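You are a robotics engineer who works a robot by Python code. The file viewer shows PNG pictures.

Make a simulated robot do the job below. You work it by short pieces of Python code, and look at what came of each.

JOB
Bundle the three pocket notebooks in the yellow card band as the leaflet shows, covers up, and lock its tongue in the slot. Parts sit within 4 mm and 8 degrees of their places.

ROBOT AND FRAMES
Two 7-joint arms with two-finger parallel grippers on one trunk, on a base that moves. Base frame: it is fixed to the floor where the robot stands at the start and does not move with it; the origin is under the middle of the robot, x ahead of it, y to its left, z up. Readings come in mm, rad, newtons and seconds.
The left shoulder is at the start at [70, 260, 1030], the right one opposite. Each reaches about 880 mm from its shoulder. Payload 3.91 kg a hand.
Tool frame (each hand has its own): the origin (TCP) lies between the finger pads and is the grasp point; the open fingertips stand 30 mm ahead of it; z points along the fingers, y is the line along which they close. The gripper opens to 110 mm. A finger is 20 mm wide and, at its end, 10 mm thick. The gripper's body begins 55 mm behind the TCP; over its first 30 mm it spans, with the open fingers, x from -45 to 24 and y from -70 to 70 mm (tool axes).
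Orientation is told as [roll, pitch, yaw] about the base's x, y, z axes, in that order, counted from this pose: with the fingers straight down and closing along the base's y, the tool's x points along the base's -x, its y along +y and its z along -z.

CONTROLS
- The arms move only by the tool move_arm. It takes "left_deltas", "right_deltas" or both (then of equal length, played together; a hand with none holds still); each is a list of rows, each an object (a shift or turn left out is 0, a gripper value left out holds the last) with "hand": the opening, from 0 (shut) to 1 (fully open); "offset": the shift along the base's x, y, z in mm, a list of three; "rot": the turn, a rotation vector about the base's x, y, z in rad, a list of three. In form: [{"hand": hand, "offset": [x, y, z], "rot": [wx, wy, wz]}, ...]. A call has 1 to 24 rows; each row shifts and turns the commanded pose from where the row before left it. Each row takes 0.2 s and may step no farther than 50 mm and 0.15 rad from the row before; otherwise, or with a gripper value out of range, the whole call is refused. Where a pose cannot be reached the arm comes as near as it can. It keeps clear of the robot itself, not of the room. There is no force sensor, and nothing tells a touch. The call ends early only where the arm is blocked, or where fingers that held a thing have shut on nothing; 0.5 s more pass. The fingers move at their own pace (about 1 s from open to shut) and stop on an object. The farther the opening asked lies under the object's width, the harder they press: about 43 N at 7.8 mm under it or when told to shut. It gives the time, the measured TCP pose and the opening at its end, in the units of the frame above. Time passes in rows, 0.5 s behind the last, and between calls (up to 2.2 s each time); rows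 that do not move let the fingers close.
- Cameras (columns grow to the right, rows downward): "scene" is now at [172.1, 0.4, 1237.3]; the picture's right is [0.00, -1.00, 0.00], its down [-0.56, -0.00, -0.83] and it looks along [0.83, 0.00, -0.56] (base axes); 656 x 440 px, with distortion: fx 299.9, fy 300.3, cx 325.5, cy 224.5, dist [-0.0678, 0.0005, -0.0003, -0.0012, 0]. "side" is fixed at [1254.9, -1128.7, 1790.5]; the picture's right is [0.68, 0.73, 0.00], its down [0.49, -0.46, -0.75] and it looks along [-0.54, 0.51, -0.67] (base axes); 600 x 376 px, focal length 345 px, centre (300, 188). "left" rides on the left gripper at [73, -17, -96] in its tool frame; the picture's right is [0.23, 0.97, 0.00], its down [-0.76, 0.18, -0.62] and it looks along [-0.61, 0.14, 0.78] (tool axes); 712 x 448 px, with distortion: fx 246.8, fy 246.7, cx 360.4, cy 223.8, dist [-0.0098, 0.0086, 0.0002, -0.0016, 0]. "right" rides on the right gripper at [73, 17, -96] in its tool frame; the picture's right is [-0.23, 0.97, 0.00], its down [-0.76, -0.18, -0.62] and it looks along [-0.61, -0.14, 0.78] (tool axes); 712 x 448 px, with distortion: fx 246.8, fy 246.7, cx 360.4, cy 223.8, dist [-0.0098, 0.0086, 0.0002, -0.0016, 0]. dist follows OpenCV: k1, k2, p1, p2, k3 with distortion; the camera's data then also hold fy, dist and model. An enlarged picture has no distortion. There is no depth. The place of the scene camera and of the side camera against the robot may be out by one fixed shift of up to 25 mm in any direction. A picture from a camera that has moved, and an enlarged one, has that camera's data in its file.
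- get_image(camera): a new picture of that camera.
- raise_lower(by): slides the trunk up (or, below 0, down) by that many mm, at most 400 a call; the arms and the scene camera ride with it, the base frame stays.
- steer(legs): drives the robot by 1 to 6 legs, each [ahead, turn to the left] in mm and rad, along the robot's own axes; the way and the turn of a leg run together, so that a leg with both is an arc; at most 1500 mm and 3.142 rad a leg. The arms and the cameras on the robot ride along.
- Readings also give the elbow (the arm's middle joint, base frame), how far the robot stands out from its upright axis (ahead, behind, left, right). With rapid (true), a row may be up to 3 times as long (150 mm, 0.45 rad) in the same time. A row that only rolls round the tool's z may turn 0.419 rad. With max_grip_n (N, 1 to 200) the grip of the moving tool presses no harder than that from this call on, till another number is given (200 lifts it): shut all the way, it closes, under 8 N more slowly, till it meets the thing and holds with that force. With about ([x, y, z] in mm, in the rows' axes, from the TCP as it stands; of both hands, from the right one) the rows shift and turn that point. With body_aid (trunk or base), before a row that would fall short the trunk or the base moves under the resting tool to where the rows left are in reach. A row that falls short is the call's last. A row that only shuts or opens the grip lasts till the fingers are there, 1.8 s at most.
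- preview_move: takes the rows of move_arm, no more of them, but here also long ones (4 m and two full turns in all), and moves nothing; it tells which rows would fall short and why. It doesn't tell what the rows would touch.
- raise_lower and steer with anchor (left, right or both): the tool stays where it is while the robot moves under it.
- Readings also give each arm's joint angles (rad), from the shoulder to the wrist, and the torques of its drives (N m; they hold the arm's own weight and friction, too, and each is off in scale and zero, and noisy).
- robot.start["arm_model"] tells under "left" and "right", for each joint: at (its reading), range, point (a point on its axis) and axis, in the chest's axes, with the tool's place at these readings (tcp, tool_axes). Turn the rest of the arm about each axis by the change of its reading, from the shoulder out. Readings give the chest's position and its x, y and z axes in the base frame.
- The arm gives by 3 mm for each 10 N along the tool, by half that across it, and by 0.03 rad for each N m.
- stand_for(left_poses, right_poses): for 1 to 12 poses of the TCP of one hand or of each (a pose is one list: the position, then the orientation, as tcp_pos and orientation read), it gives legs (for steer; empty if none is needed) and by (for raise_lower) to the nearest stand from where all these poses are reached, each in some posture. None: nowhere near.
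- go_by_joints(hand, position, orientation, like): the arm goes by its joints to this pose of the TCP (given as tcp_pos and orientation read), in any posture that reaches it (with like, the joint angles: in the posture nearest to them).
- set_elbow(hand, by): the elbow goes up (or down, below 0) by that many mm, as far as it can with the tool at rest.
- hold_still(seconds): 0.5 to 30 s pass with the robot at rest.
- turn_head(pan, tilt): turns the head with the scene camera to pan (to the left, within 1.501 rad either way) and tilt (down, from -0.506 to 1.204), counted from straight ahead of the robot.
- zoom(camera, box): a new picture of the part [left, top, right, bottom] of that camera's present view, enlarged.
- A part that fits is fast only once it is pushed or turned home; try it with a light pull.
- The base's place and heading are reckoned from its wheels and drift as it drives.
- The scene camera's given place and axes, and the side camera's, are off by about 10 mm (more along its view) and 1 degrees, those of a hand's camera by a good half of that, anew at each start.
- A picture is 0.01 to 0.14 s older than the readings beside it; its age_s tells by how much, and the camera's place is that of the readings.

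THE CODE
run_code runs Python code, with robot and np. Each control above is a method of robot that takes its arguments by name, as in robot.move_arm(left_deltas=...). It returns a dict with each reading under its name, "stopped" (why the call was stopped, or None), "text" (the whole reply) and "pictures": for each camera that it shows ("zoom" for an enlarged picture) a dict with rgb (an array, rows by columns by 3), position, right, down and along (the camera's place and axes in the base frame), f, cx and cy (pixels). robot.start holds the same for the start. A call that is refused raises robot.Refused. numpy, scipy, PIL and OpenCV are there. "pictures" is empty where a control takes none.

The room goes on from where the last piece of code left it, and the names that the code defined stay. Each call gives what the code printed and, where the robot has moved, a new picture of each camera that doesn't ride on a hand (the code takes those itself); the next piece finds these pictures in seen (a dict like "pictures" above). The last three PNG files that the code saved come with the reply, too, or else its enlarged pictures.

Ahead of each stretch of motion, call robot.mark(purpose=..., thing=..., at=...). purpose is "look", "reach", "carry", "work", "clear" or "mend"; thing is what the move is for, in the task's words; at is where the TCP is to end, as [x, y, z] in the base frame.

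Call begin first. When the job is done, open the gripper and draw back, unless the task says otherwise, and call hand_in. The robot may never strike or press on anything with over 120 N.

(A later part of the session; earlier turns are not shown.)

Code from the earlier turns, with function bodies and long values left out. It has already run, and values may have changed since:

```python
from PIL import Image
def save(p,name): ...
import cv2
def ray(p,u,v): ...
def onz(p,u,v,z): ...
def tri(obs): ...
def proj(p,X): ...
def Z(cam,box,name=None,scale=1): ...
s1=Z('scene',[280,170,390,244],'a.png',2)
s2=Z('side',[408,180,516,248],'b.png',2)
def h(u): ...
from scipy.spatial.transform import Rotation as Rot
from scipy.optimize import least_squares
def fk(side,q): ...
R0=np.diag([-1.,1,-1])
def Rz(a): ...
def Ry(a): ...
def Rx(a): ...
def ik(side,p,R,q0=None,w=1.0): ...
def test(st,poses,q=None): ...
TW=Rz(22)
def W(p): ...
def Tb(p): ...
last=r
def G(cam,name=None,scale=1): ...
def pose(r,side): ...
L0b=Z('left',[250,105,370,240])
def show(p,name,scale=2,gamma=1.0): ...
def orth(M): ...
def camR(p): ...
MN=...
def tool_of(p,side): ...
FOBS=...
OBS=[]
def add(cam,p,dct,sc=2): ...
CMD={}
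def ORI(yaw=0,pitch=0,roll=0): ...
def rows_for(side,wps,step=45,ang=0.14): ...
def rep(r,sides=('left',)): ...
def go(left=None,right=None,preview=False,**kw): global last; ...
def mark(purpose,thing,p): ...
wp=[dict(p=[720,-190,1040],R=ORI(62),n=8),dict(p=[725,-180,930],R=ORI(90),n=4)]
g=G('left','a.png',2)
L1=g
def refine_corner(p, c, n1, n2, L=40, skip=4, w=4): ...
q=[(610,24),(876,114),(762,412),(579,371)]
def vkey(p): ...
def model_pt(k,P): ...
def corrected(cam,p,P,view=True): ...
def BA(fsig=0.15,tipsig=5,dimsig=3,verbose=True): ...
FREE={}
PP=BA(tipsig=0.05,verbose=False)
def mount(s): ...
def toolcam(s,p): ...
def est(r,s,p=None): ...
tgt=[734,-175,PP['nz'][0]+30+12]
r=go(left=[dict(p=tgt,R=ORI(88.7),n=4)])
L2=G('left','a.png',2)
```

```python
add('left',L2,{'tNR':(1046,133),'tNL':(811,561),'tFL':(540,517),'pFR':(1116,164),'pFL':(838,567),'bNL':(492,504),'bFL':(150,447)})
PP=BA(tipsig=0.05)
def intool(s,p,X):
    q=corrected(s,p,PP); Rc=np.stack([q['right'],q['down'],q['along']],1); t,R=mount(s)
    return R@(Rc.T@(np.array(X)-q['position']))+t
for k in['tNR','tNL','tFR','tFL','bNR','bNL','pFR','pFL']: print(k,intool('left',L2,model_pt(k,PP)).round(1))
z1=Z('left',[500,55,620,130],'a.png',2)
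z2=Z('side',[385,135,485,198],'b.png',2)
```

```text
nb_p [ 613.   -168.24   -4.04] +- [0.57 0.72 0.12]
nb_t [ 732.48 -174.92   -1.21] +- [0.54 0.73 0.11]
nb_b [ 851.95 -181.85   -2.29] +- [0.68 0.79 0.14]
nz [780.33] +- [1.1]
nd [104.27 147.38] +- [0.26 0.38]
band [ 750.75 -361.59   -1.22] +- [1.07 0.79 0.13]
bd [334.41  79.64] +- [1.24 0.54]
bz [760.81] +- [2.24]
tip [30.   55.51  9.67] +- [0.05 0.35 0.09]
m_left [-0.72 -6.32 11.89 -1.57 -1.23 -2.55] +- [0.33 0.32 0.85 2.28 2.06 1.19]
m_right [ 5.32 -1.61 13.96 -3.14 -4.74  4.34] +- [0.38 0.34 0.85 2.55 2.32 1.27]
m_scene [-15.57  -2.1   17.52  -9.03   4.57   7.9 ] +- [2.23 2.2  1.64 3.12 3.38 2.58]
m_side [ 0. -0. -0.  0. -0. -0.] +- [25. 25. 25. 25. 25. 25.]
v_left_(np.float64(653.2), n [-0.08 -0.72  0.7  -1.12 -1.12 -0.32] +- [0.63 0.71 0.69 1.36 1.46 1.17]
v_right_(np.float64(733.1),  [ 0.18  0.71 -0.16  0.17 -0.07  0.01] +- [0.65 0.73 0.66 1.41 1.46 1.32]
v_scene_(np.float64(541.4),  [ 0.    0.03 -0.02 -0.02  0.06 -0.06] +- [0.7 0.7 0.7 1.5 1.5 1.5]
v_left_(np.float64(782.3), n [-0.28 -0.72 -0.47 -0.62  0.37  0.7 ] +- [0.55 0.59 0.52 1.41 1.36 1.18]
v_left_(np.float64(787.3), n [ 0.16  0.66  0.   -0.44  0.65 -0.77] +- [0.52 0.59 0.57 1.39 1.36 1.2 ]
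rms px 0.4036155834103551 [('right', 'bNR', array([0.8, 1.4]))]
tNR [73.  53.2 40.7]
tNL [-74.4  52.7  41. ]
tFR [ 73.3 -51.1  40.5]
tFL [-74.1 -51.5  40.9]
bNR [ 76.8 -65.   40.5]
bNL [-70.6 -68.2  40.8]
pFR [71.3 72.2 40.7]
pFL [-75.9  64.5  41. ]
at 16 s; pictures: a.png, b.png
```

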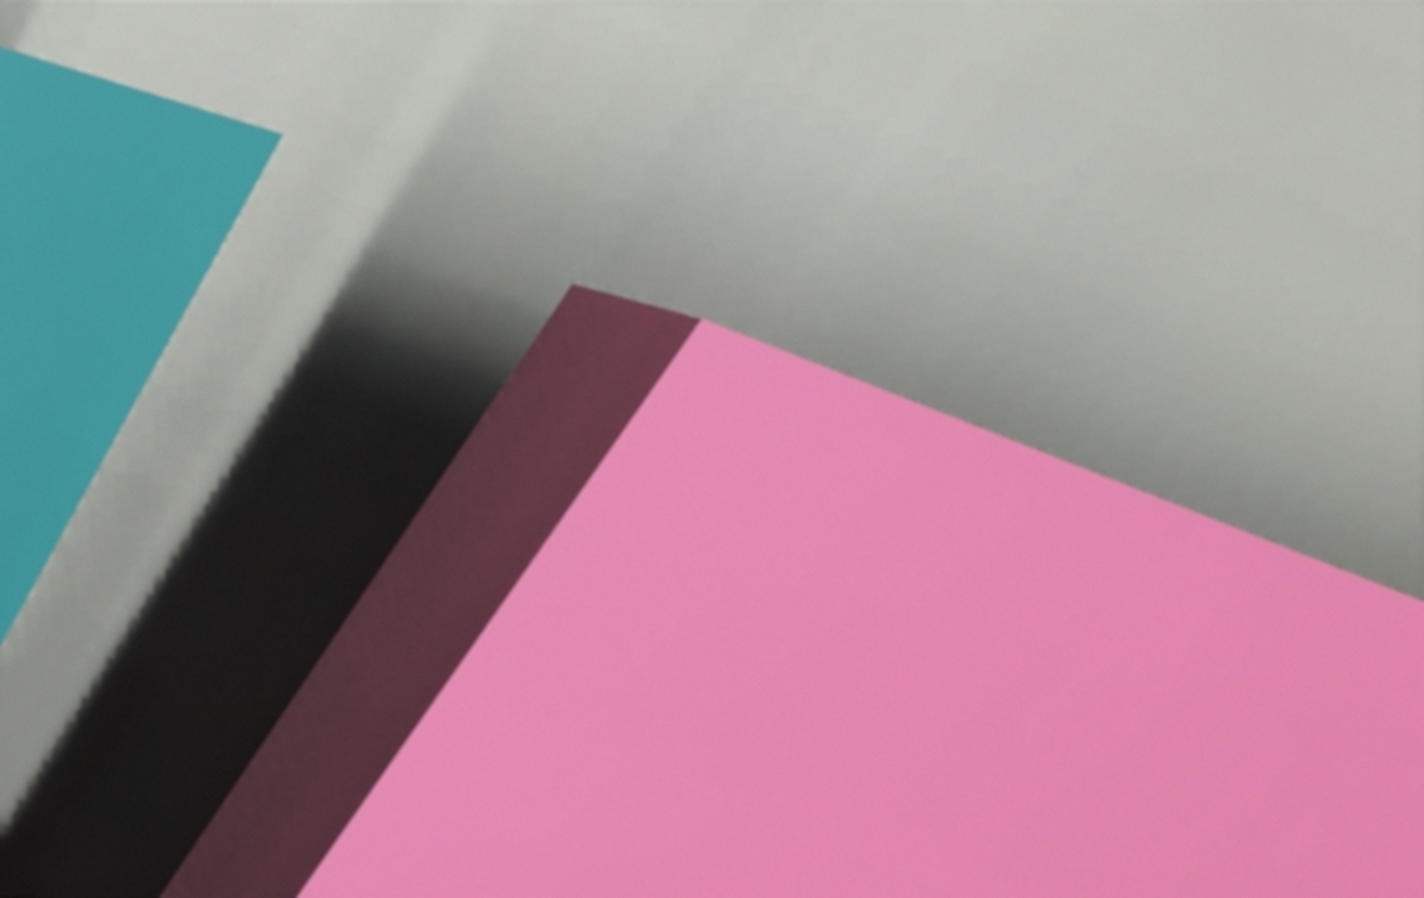

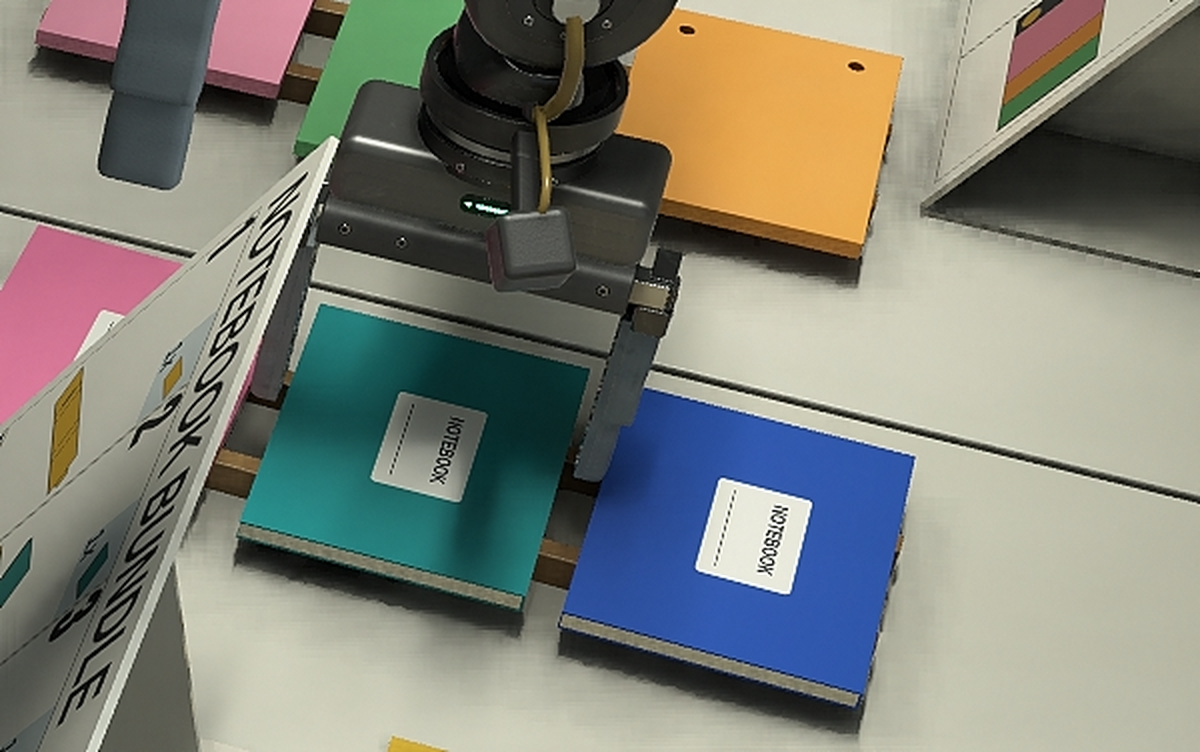

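```python
tc=toolcam('left',z1); X=onz(tc,h(701),h(320),41.0); o,d=ray(tc,h(573),h(284)); Xb=o+d*(X[1]-o[1])/d[1]; print(X,Xb); thick=Xb[2]-X[2]
dz=11.2+thick-1.8; print(thick,dz)
assert 7<thick<12
tgt=CMD['left'][0]+[-0.8,0.5,-dz]
mark('reach','teal pocket notebook',tgt)
r=go(left=[dict(p=CMD['left'][0]+[-0.8,0.5,-6],n=1),dict(p=tgt,n=3),dict(g=92,n=1)],max_grip_n=20)
L3=G('left','a.png',2); est(r,'left',L3)
z2=Z('side',[385,135,485,198],'b.png',2)
```

```text
[71.477 72.598 41.   ] [71.505 72.598 49.036]
8.03557568781008 17.43557568781008
left cmd [ 733.2 -174.5  804.7] read [ 731.5 -174.8  804.4] roterr [0.004 0.001 0.005] w 104.3 q [1.491, 0.49, -2.168, 1.878, -0.981, -0.248, -1.817] tq [17.49, 0.06, 5.04, 1.6, 0.1, -0.17, -0.01] elb [ 711.   17. 1203.]
stopped: None chest [ 293.8 -395.4 1247.7] t 18.1
 fk [ 733.3 -174.   804.1] [0.004 0.001 0.005]
 cam [ 731.6 -174.5  805.1] [0.002 0.002 0.005]
at 18 s; pictures: scene, side, a.png, b.png
```

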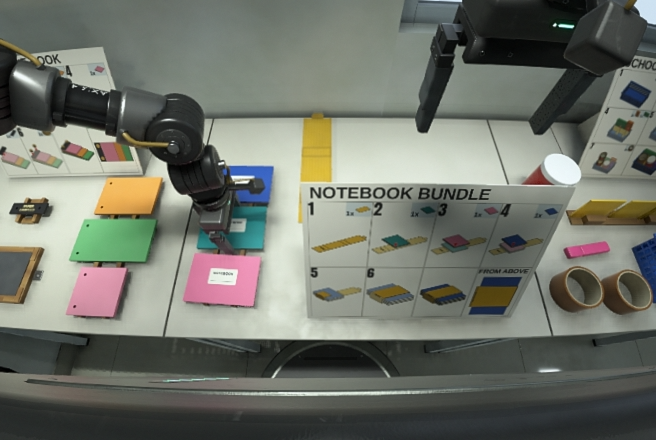

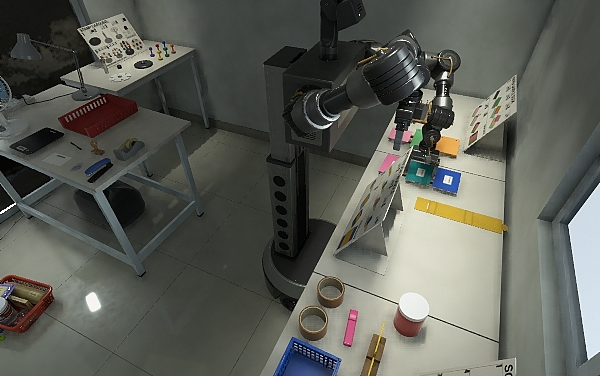

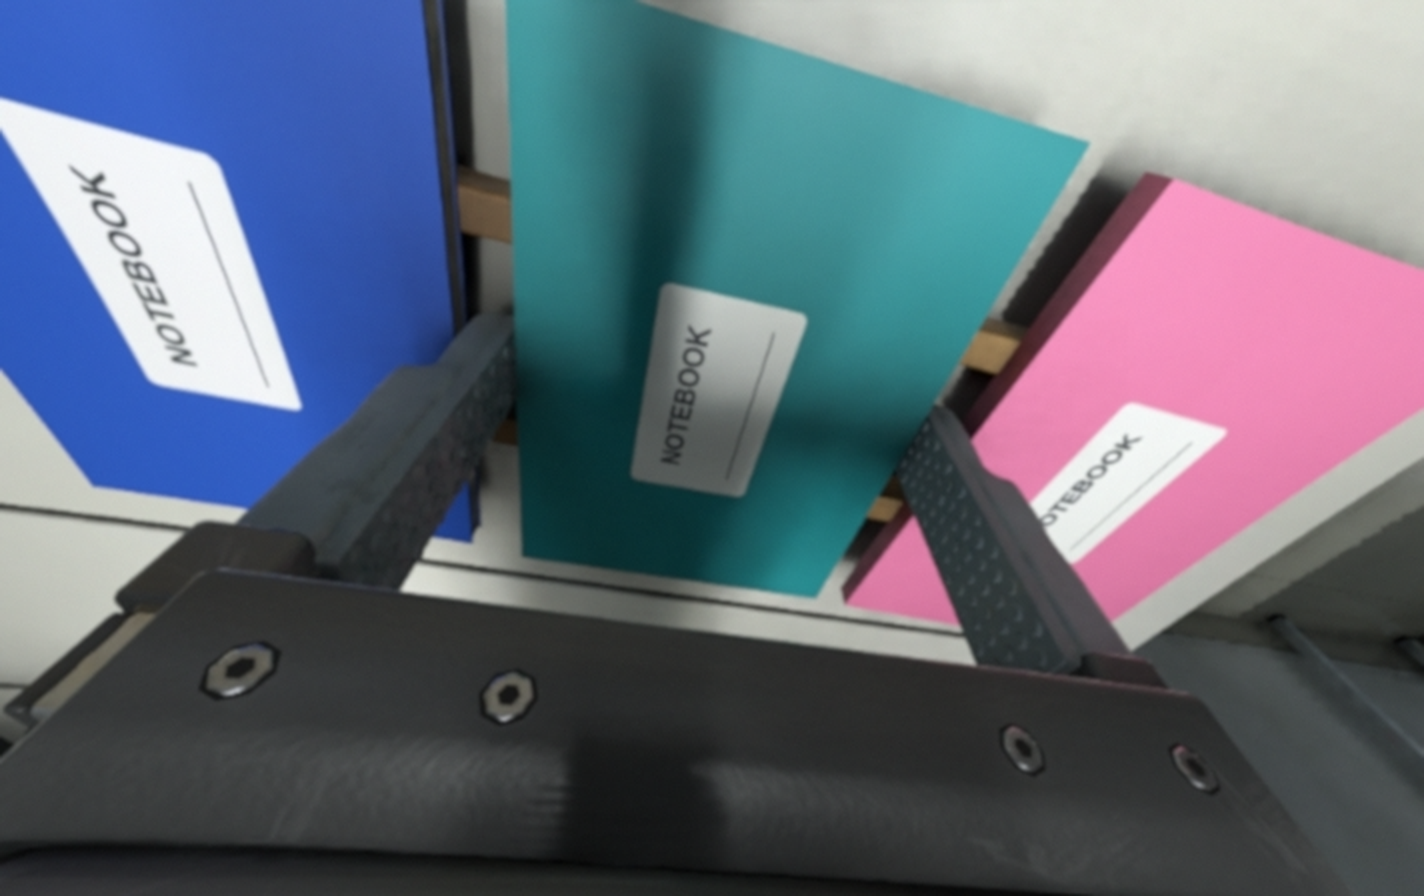

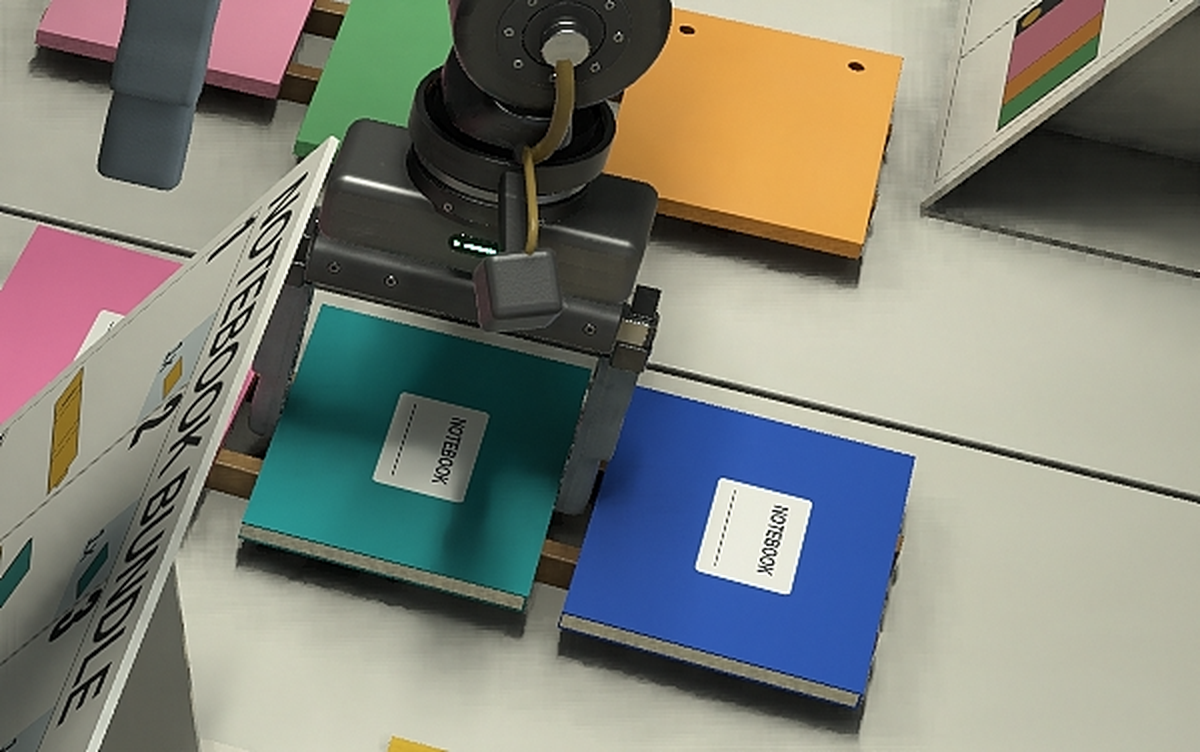

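```python
add('left',L3,{'pFR':(1174,179),'pFL':(844,604),'bNL':(472,543),'bFL':(93,485)})
PP=BA(tipsig=0.05,dimsig=0.05,verbose=False)
for k in('nb_t','nb_p','nb_b','nz','bz','band','bd','m_left','tip'): print(k,PP[k])
BL=PP['bd'][0]; BWd=PP['bd'][1]
def rectify(p,cs,S=4):
    cs=[h(np.array(c,float)) for c in cs]  # NL,NR,FR,FL
    dst=np.array([[0,0],[0,BWd],[BL,BWd],[BL,0]])*S+[10*S,5*S]
    H=cv2.getPerspectiveTransform(np.float32(cs),np.float32(dst))
    return cv2.warpPerspective(np.asarray(p['rgb']).astype(np.uint8),H,(int(375*S),int(90*S)),flags=cv2.INTER_CUBIC)
def ortho(cam,p,z,S=4,c=None,ur=(-10,365),vr=(-45,45)):
    q=corrected(cam,p,PP); c=PP['band'] if c is None else c
    uu,vv=np.meshgrid(np.arange(ur[0]*S,ur[1]*S)/S,-np.arange(-vr[1]*S,-vr[0]*S)/S)
    X=np.stack([uu.ravel(),vv.ravel(),0*uu.ravel()],1)@Rz(c[2]).T+[c[0],c[1],z]
    m=proj(q,X).reshape(uu.shape+(2,)).astype(np.float32)
    return cv2.remap(np.asarray(p['rgb']).astype(np.uint8),m[...,0],m[...,1],cv2.INTER_CUBIC)
ims=[rectify(s1,[(681,785),(1005,706),(482,105),(226,153)]),rectify(s2,[(108,185),(68,317),(1042,595),(1047,442)]),ortho('left',L0b,PP['bz'][0])]
Image.fromarray(np.vstack(ims)).save('a.png')
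from scipy.ndimage import gaussian_filter1d
for im in ims:
    pr=np.r_[im[40:90],im[270:320]].astype(float)[...,:2].mean((0,2)); pr=gaussian_filter1d(pr,4)
    print([ (np.argmin(pr[(c+10-6)*4:(c+10+6)*4])/4+c-6) for c in (53,80,194,222)])
```

```text
nb_t [ 732.297 -174.116   -1.143]
nb_p [ 612.266 -167.55    -4.023]
nb_b [ 852.232 -180.887   -2.233]
nz [779.84]
bz [760.791]
band [ 750.512 -361.491   -1.155]
bd [335.278  79.846]
m_left [-0.916 -6.424 11.694 -2.449 -0.081 -2.635]
tip [29.999 55.596  9.692]
[np.float64(56.25), np.float64(83.25), np.float64(197.75), np.float64(227.25)]
[np.float64(55.0), np.float64(82.25), np.float64(196.5), np.float64(226.0)]
[np.float64(55.75), np.float64(82.75), np.float64(197.75), np.float64(227.0)]
at 18 s; pictures: a.png
```

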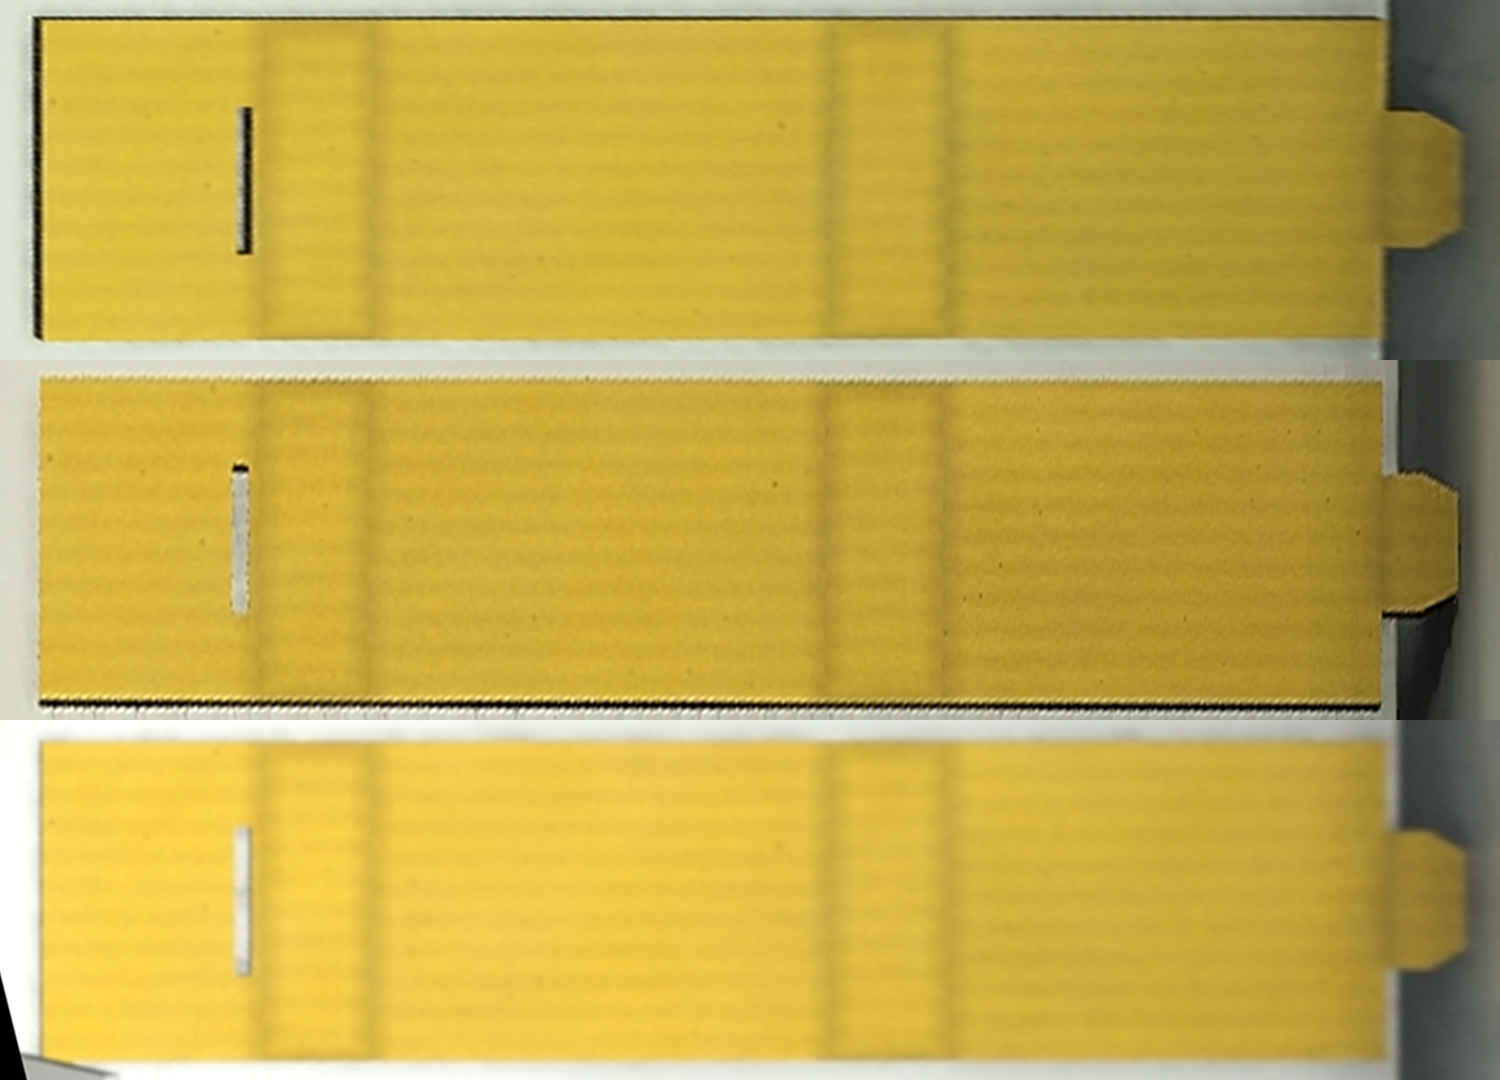

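```python
def bandpt(u,v=0,z=0,c=None):
    c=PP['band'] if c is None else c
    return np.array([c[0],c[1],PP['bz'][0]])+Rz(c[2])@np.array([u,v,z],float)
pl=bandpt(142.5); p0=CMD['left'][0].copy()
tgt=np.array([pl[0]+0.8,pl[1],812])
mark('carry','teal pocket notebook',[tgt[0],tgt[1],794])
wp=[dict(p=p0+[0,0,8],n=1),dict(p=p0+[0,0,25],n=1),dict(p=p0+[15,-15,45],n=1),dict(p=tgt+[-15,18,25],n=6),dict(p=tgt+[-3,4,12],n=1),dict(p=tgt,n=1,R=ORI(88.6))]
r=go(left=wp)
L4=G('left','a.png',2); est(r,'left',L4)
z2=Z('side',[408,170,516,238],'b.png',2)
z3=Z('scene',[250,105,390,230],'c.png',2)
```

```text
left cmd [ 893.8 -364.4  812. ] read [ 893.  -364.2  811.3] roterr [0.004 0.001 0.007] w 104.3 q [1.435, -0.162, -2.175, 0.812, -1.042, 0.283, -2.059] tq [22.37, -0.9, 4.07, -1.3, 0.01, -0.08, -0.01] elb [ 731. -225. 1178.]
stopped: None chest [ 292.7 -394.6 1247.3] t 21.3
 fk [ 892.3 -363.5  810.9] [0.002 0.003 0.007]
 cam [ 893.7 -363.8  810.7] [0.003 0.003 0.006]
at 21 s; pictures: scene, side, a.png, b.png, c.png
```

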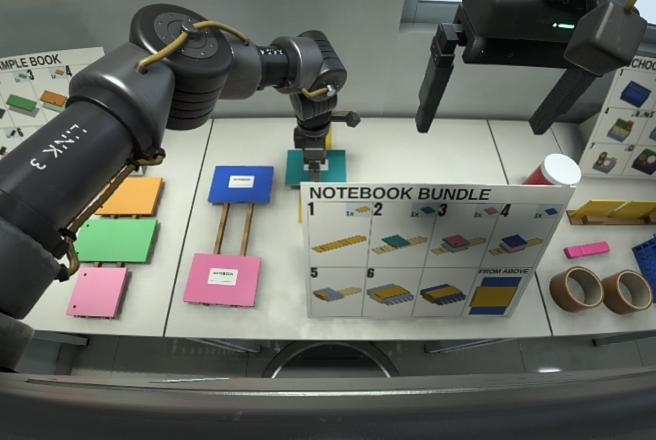

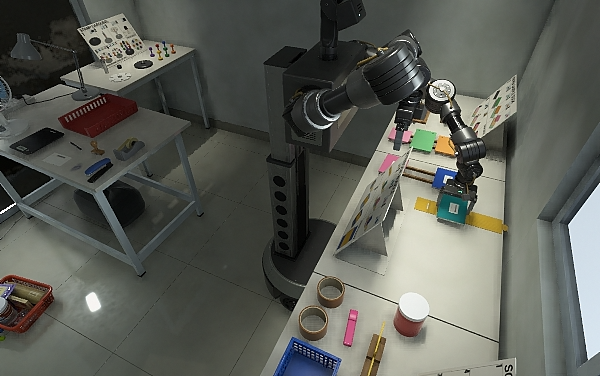

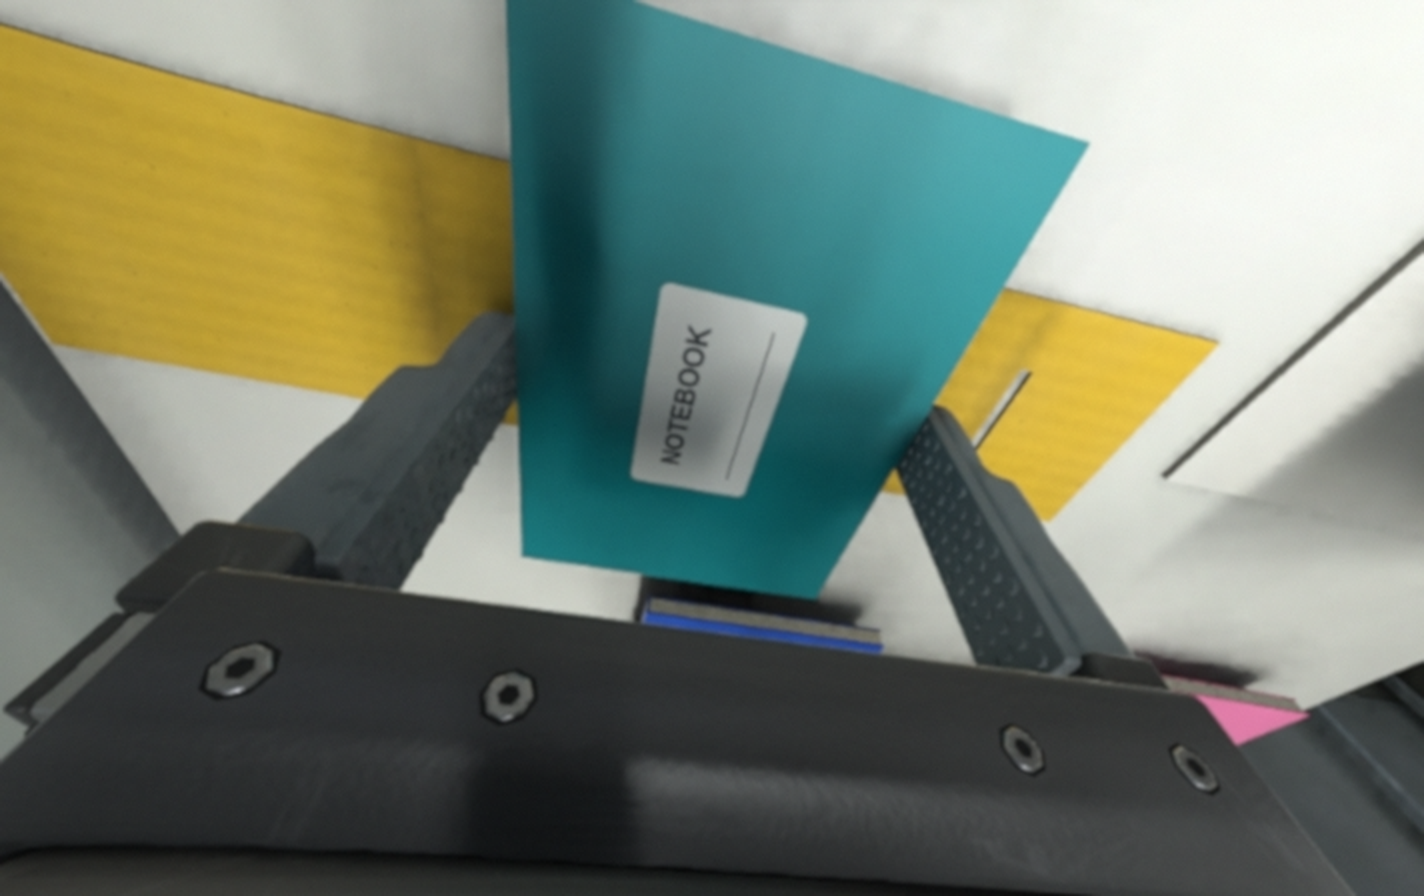

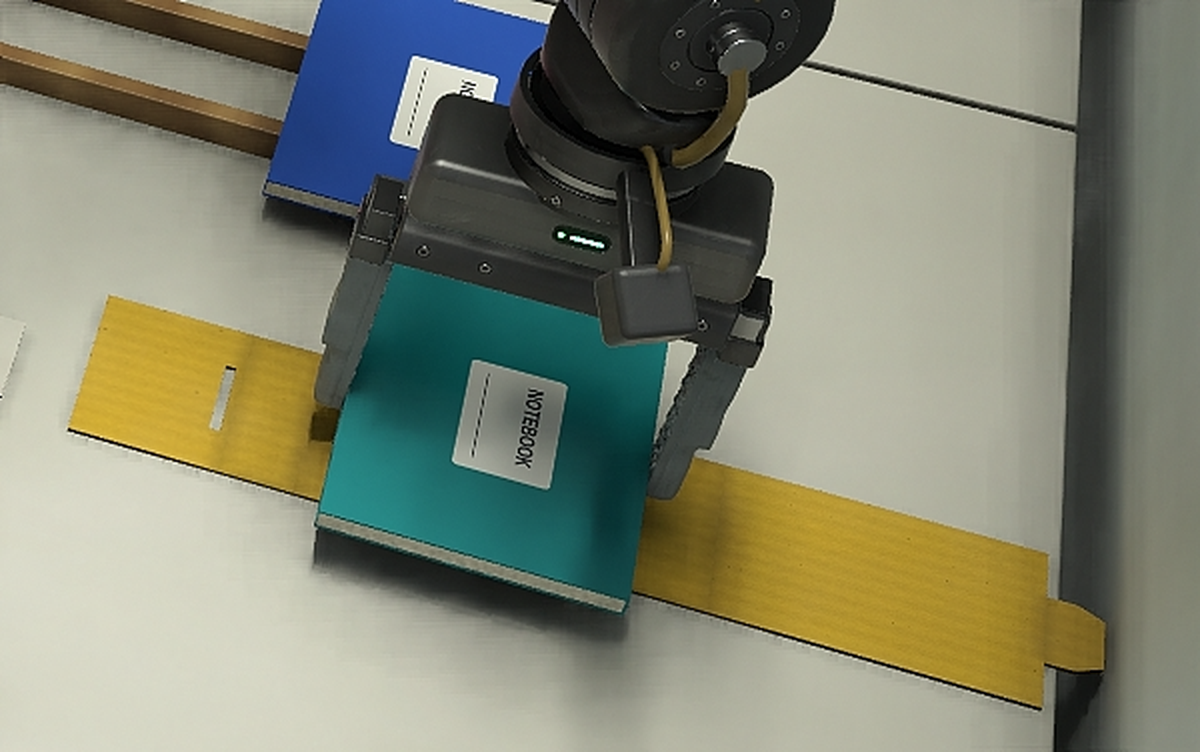

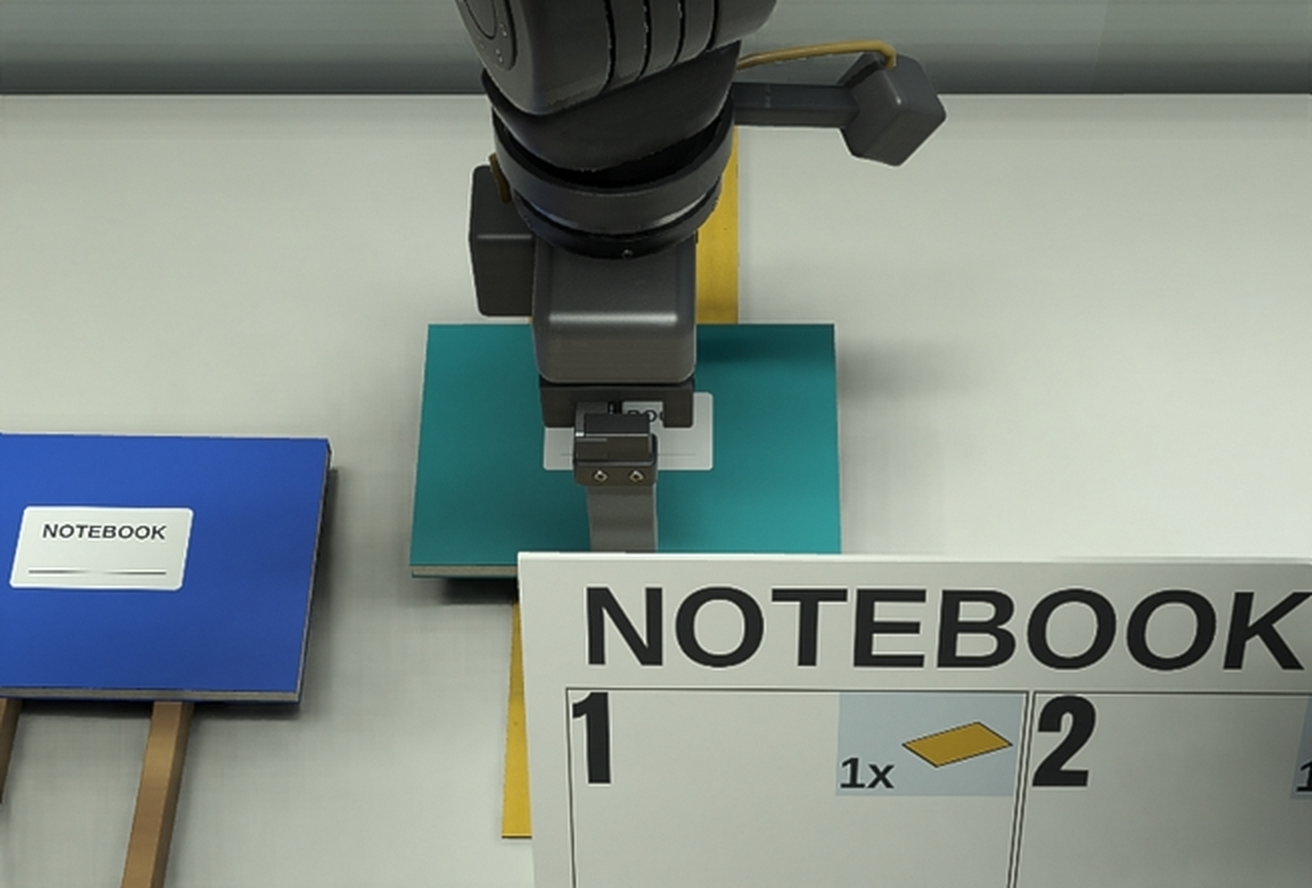

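```python
add('left',L4,{'cNR':(1219,343),'cNL':(1052,520),'cFL':(53,343),'bNR':(883,646),'bFR':(642,613),'pNR':(1310,714)})
PP=BA(tipsig=0.05,dimsig=0.05,verbose=True)
def held(p,uvs,ztool):
    # notebook corners NR, NL, FL seen by the left camera -> centre in band axes
    tc=toolcam('left',p); X=[onz(tc,h(u),h(v),ztool) for u,v in uvs]
    print('in tool',[x.round(1) for x in X],'dims',np.linalg.norm(X[0]-X[1]).round(1),np.linalg.norm(X[2]-X[1]).round(1))
    q=corrected('left',p,PP); Rc=np.stack([q['right'],q['down'],q['along']],1); t,R=mount('left')
    Y=[inband(Rc@(R.T@(x-t))+q['position']) for x in X]
    print('in band',[y.round(1) for y in Y],'centre',((Y[0]+Y[2])/2).round(2)); return Y
def inband(X,c=None):
    c=PP['band'] if c is None else c
    return Rz(c[2]).T@(np.array(X)-[c[0],c[1],PP['bz'][0]])
Y=held(L4,[(1090,143),(818,598),(522,556)],24.3)
Image.fromarray(ortho('left',L4,PP['bz'][0])).save('a.png')
```

```text
nb_p [ 612.23 -167.22   -3.99] +- [0.45 0.54 0.11]
nb_t [ 732.26 -173.71   -1.12] +- [0.43 0.54 0.11]
nb_b [ 852.34 -180.35   -2.14] +- [0.46 0.58 0.12]
nz [779.72] +- [0.8]
nd [104.97 148.  ] +- [0.05 0.05]
band [ 750.69 -361.11   -1.07] +- [0.57 0.61 0.1 ]
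bd [334.89  79.43] +- [0.76 0.34]
bz [760.02] +- [0.84]
tip [30.   55.47  9.67] +- [0.05 0.33 0.08]
m_left [-0.9  -6.27 11.99 -1.11 -0.07 -2.98] +- [0.25 0.27 0.82 1.92 1.52 1.1 ]
m_right [ 4.95 -1.54 13.99 -2.64 -2.39  4.49] +- [0.36 0.32 0.81 2.37 2.18 1.25]
m_scene [-13.03  -2.98  15.85 -10.73   0.46   7.07] +- [2.06 2.16 1.46 2.93 3.12 2.46]
m_side [-0.  0.  0. -0. -0. -0.] +- [25. 25. 25. 25. 25. 25.]
v_left_(np.float64(653.2), n [-0.33 -0.78  2.05 -0.63 -0.53  0.25] +- [0.63 0.68 0.75 1.23 1.32 1.04]
v_right_(np.float64(733.1),  [ 0.32  0.37 -0.07 -0.07 -0.21  0.19] +- [0.67 0.62 0.64 1.39 1.47 1.3 ]
v_scene_(np.float64(541.4),  [ 0.    0.03 -0.01 -0.01  0.07 -0.04] +- [0.7 0.7 0.7 1.5 1.5 1.5]
v_left_(np.float64(782.3), n [-0.59 -0.13  0.    0.12  0.65  1.18] +- [0.52 0.48 0.46 1.31 1.35 1.16]
v_left_(np.float64(787.3), n [-0.28  1.33  0.05  0.06  0.48 -0.21] +- [0.45 0.48 0.44 1.36 1.3  1.09]
v_left_(np.float64(785.5), n [ 1.27  0.38 -1.6   0.34 -0.15 -0.28] +- [0.5  0.46 0.46 1.36 1.32 1.12]
v_left_(np.float64(1006.8),  [-0.13 -1.22 -0.06 -0.95 -0.92 -0.61] +- [0.54 0.58 0.46 1.49 1.23 1.1 ]
rms px 0.46276897005657863 [('right', 'bNR', array([0.8, 1.5])), ('left', 'bFR', array([ 1.8, -0.5]))]
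in tool [array([73. , 52.9, 24.3]), array([-74.9,  53.4,  24.3]), array([-75.3, -52.6,  24.3])] dims 147.8 105.9
in band [array([ 89.6, -74.2,  26.3]), array([89.2, 73.7, 26.5]), array([195.1,  74. ,  26.2])] centre [142.37  -0.06  26.25]
at 21 s; pictures: a.png
```

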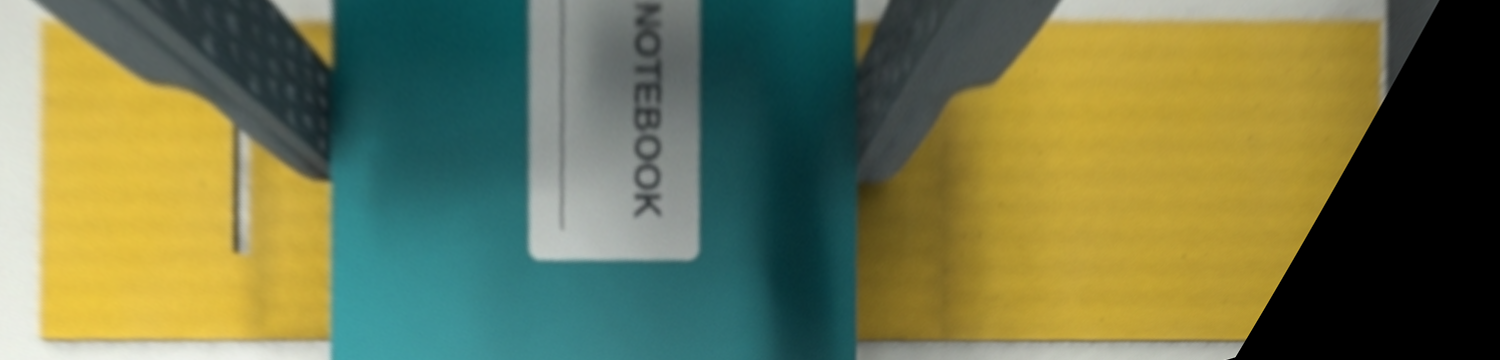

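```python
p0=CMD['left'][0].copy(); PL=p0+[0.1,0,-18.3]
mark('carry','teal pocket notebook',PL)
r=go(left=[dict(p=PL+[0,0,5],n=1),dict(p=PL,n=2)])
L5=G('left'); est(r,'left',L5)
mark('clear','teal pocket notebook',PL+[0,0,30])
r=go(left=[dict(g=110,n=1),dict(p=PL+[0,0,10],n=1),dict(p=PL+[0,0,32],n=1)])
L6=G('left','a.png',2)
tgt=np.array([613.3,-167.0,822])
wp=[dict(p=PL+[-15,12,52],n=1),dict(p=tgt+[20,-14,22],n=7,R=ORI(86.2)),dict(p=tgt+[4,-3,11],n=1),dict(p=tgt,n=1,R=ORI(85.8))]
go(left=wp,preview=True)
mark('reach','pink pocket notebook',tgt-[0,0,17])
r=go(left=wp)
L7=G('left','b.png',2); est(r,'left',L7)
z2=Z('side',[408,170,516,238],'c.png',2)
```

```text
left cmd [ 893.9 -364.4  793.7] read [ 892.1 -364.8  793.1] roterr [0.004 0.001 0.007] w 104.3 q [1.396, -0.183, -2.203, 0.752, -1.019, 0.297, -2.079] tq [22.25, -1.43, 3.79, -1.41, 0.12, -0.24, 0.05] elb [ 721. -229. 1167.]
stopped: None chest [ 292.6 -394.5 1247.3] t 22.2
 fk [ 891.2 -363.7  793. ] [0.002 0.005 0.005]
 cam [ 892.3 -365.1  794.1] [0.002 0.003 0.006]
left cmd [ 893.9 -364.4  825.7] read [ 892.  -363.6  825.6] roterr [ 0.003  0.002 -0.006] w 109.8 q [1.468, -0.145, -2.157, 0.866, -1.058, 0.276, -2.049] tq [22.36, -0.48, 4.2, -1.45, -0.06, -0.16, 0.04] elb [ 731. -216. 1192.]
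stopped: None chest [ 292.4 -394.6 1247.3] t 23.5
10 rows: every row is in reach
left cmd [ 613.3 -167.   822. ] read [ 612.5 -164.5  822. ] roterr [ 0.006 -0.003 -0.002] w 109.8 q [1.452, 0.525, -2.206, 2.299, -1.087, -0.525, -1.532] tq [14.26, 1.01, 3.66, 3.02, 0.14, -0.22, 0.06] elb [ 704.   28. 1190.]
stopped: None chest [ 292.5 -394.7 1247.4] t 26.1
 fk [ 612.5 -164.3  821.9] [ 0.005 -0.002 -0.002]
 cam [ 615.6 -165.9  823.4] [ 0.004 -0.003 -0.001]
at 26 s; pictures: scene, side, a.png, b.png, c.png
```

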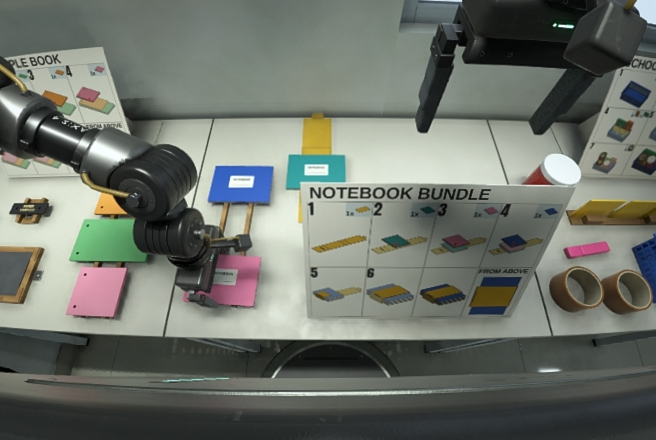

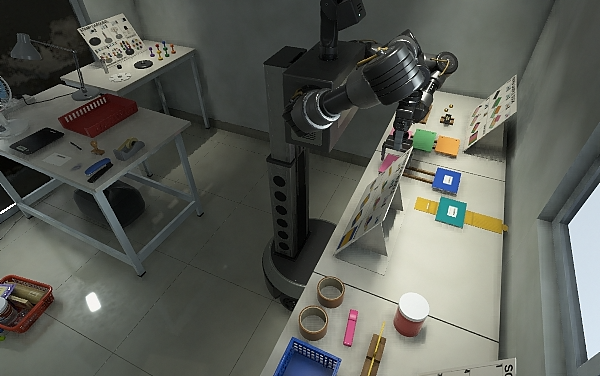

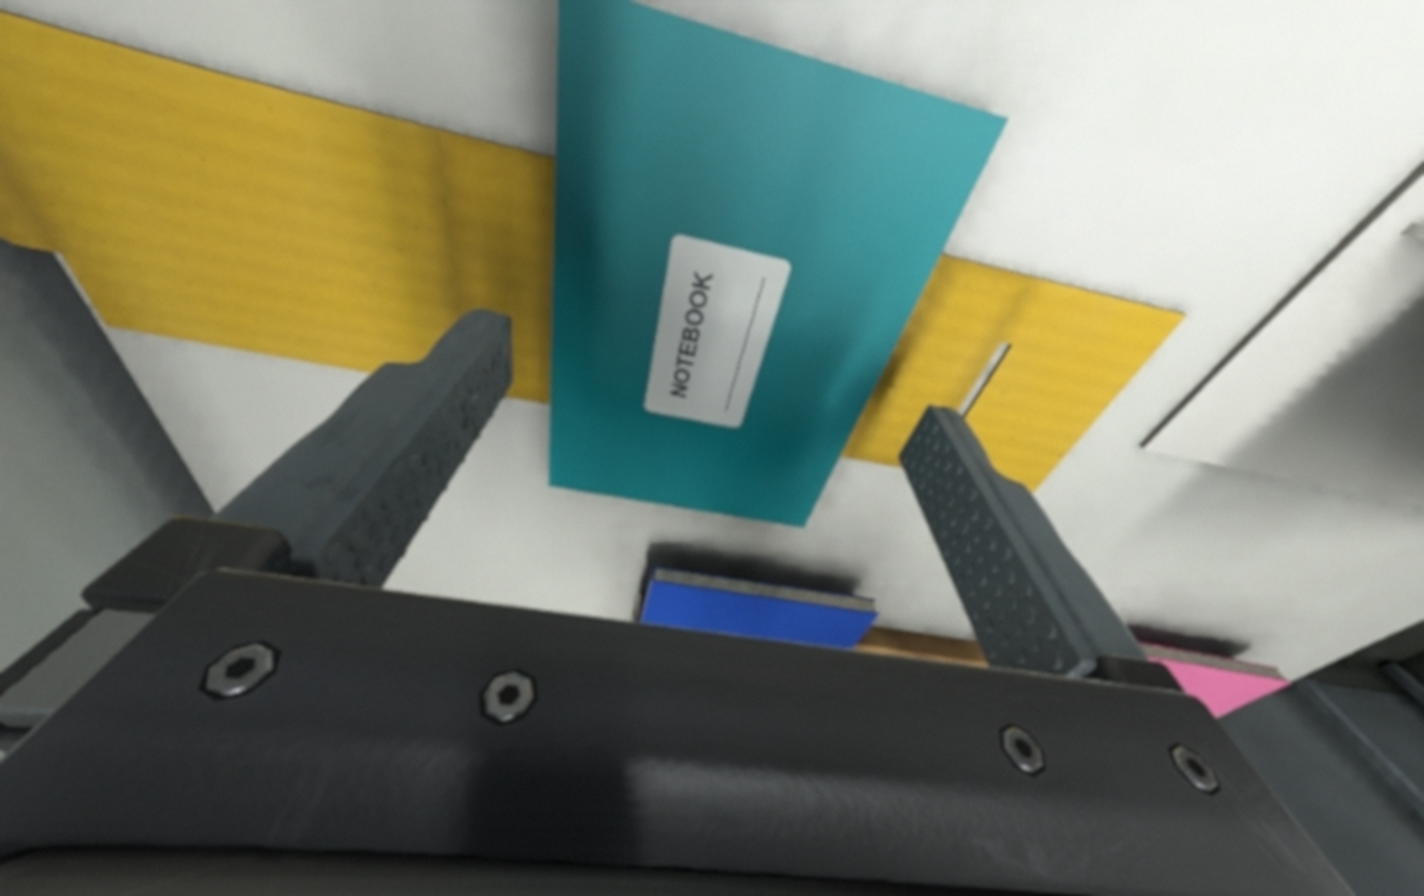

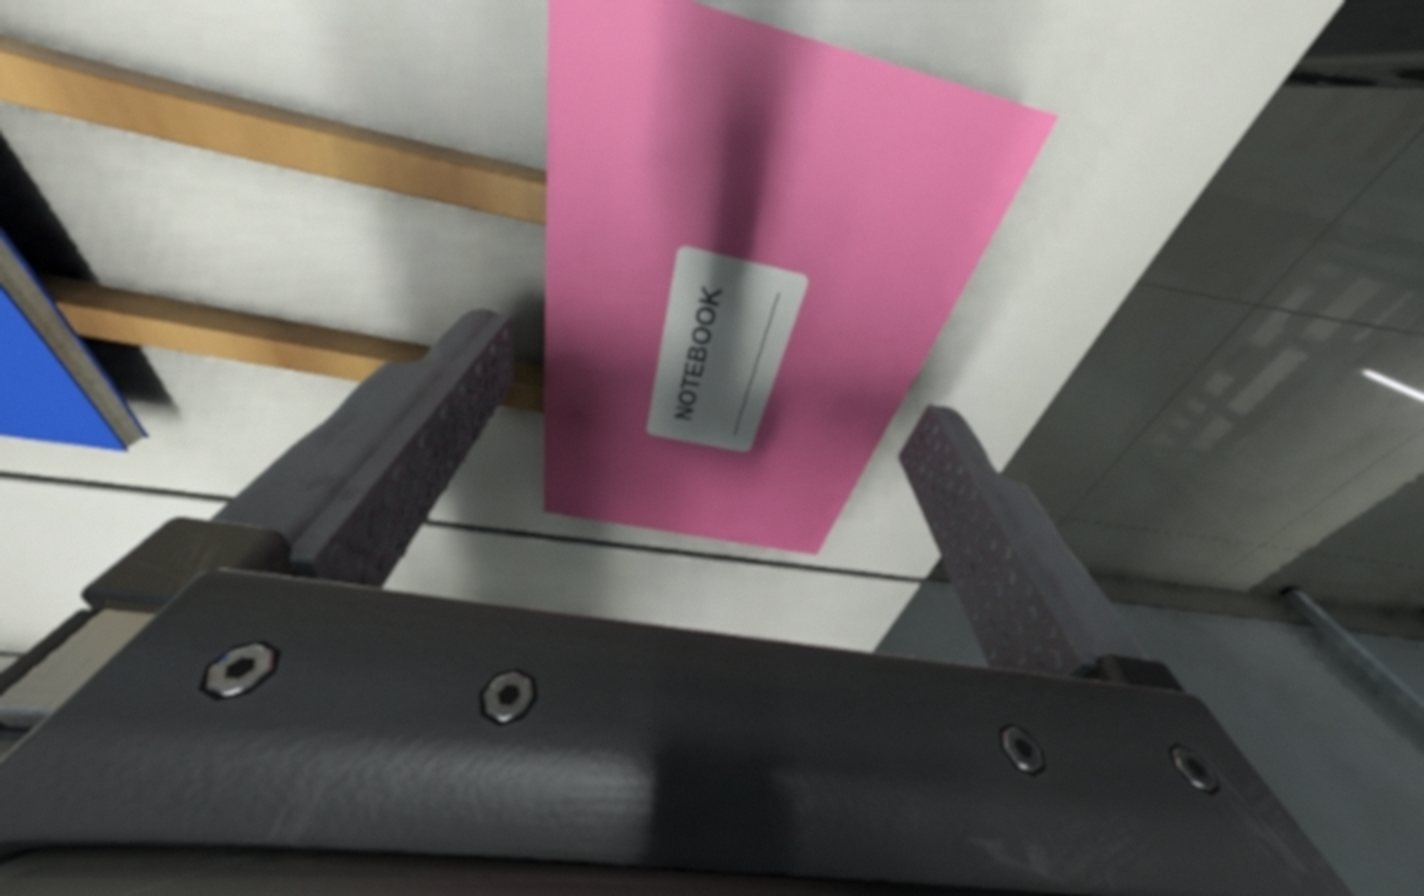

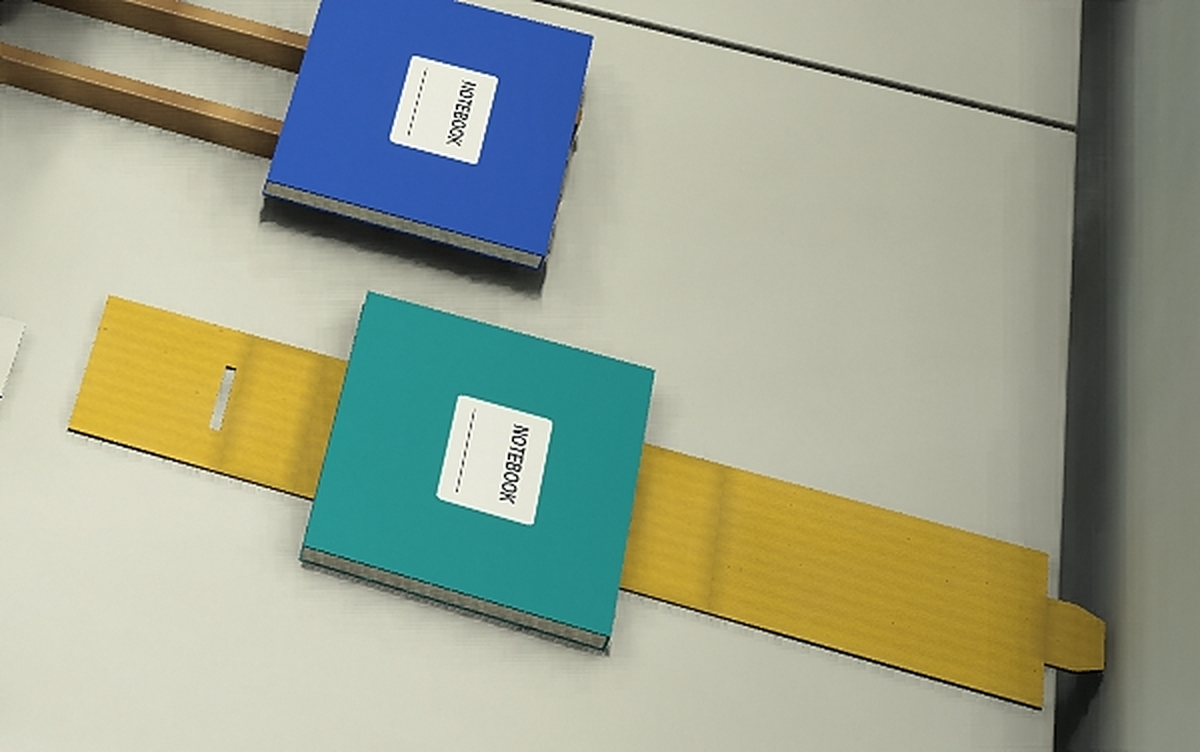

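```python
def nbfit(p,uvs):
    tc=toolcam('left',p); uv=np.array([[h(u),h(v)] for u,v in uvs])
    def pts(x): return np.array([[74,52.5,0],[-74,52.5,0],[-74,-52.5,0]])@Rz(x[3]).T+x[:3]
    s=least_squares(lambda x:(proj(tc,pts(x))-uv).ravel(),[0,0,40,0]); print('nb in tool',s.x.round(2),'res',s.fun.round(1)); return s.x
add('left',L6,{'cNR':(1185,315),'cFL':(107,326),'bNR':(879,613),'bFR':(652,580)})
PP=BA(tipsig=0.05,dimsig=0.05,verbose=False)
x=nbfit(L6,[(1009,119),(805,527),(549,485)]); Y=held(L6,[(1009,119),(805,527),(549,485)],x[2])
x=nbfit(L4,[(1090,143),(818,598),(522,556)])
x=nbfit(L2,[(1046,133),(811,561),(540,517)])
x=nbfit(L7,[(1058,116),(818,554),(544,511)])
```

```text
nb in tool [-0.01  0.05 58.2   0.1 ] res [ 0.  -0.1 -0.3  0.2  0.2 -0. ]
in tool [array([73.9, 52.7, 58.2]), array([-73.8,  52.6,  58.2]), array([-74. , -52.8,  58.2])] dims 147.7 105.3
in band [array([ 88.6, -74. ,   7.3]), array([90.3, 73.7,  7.7]), array([195.6,  72.8,   7.4])] centre [142.11  -0.56   7.35]
nb in tool [-0.99  0.31 24.1  -0.01] res [ 0.1 -0.1 -0.7  0.2  0.5  0.1]
nb in tool [-0.86  1.1  41.78  0.2 ] res [ 0.   0.1  0.1 -0.3 -0.2  0.2]
nb in tool [ 2.27  2.3  42.52 -0.01] res [ 0.  -0.1 -0.3  0.1  0.2  0.1]
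at 26 s; pictures: none, as the robot has not moved
```

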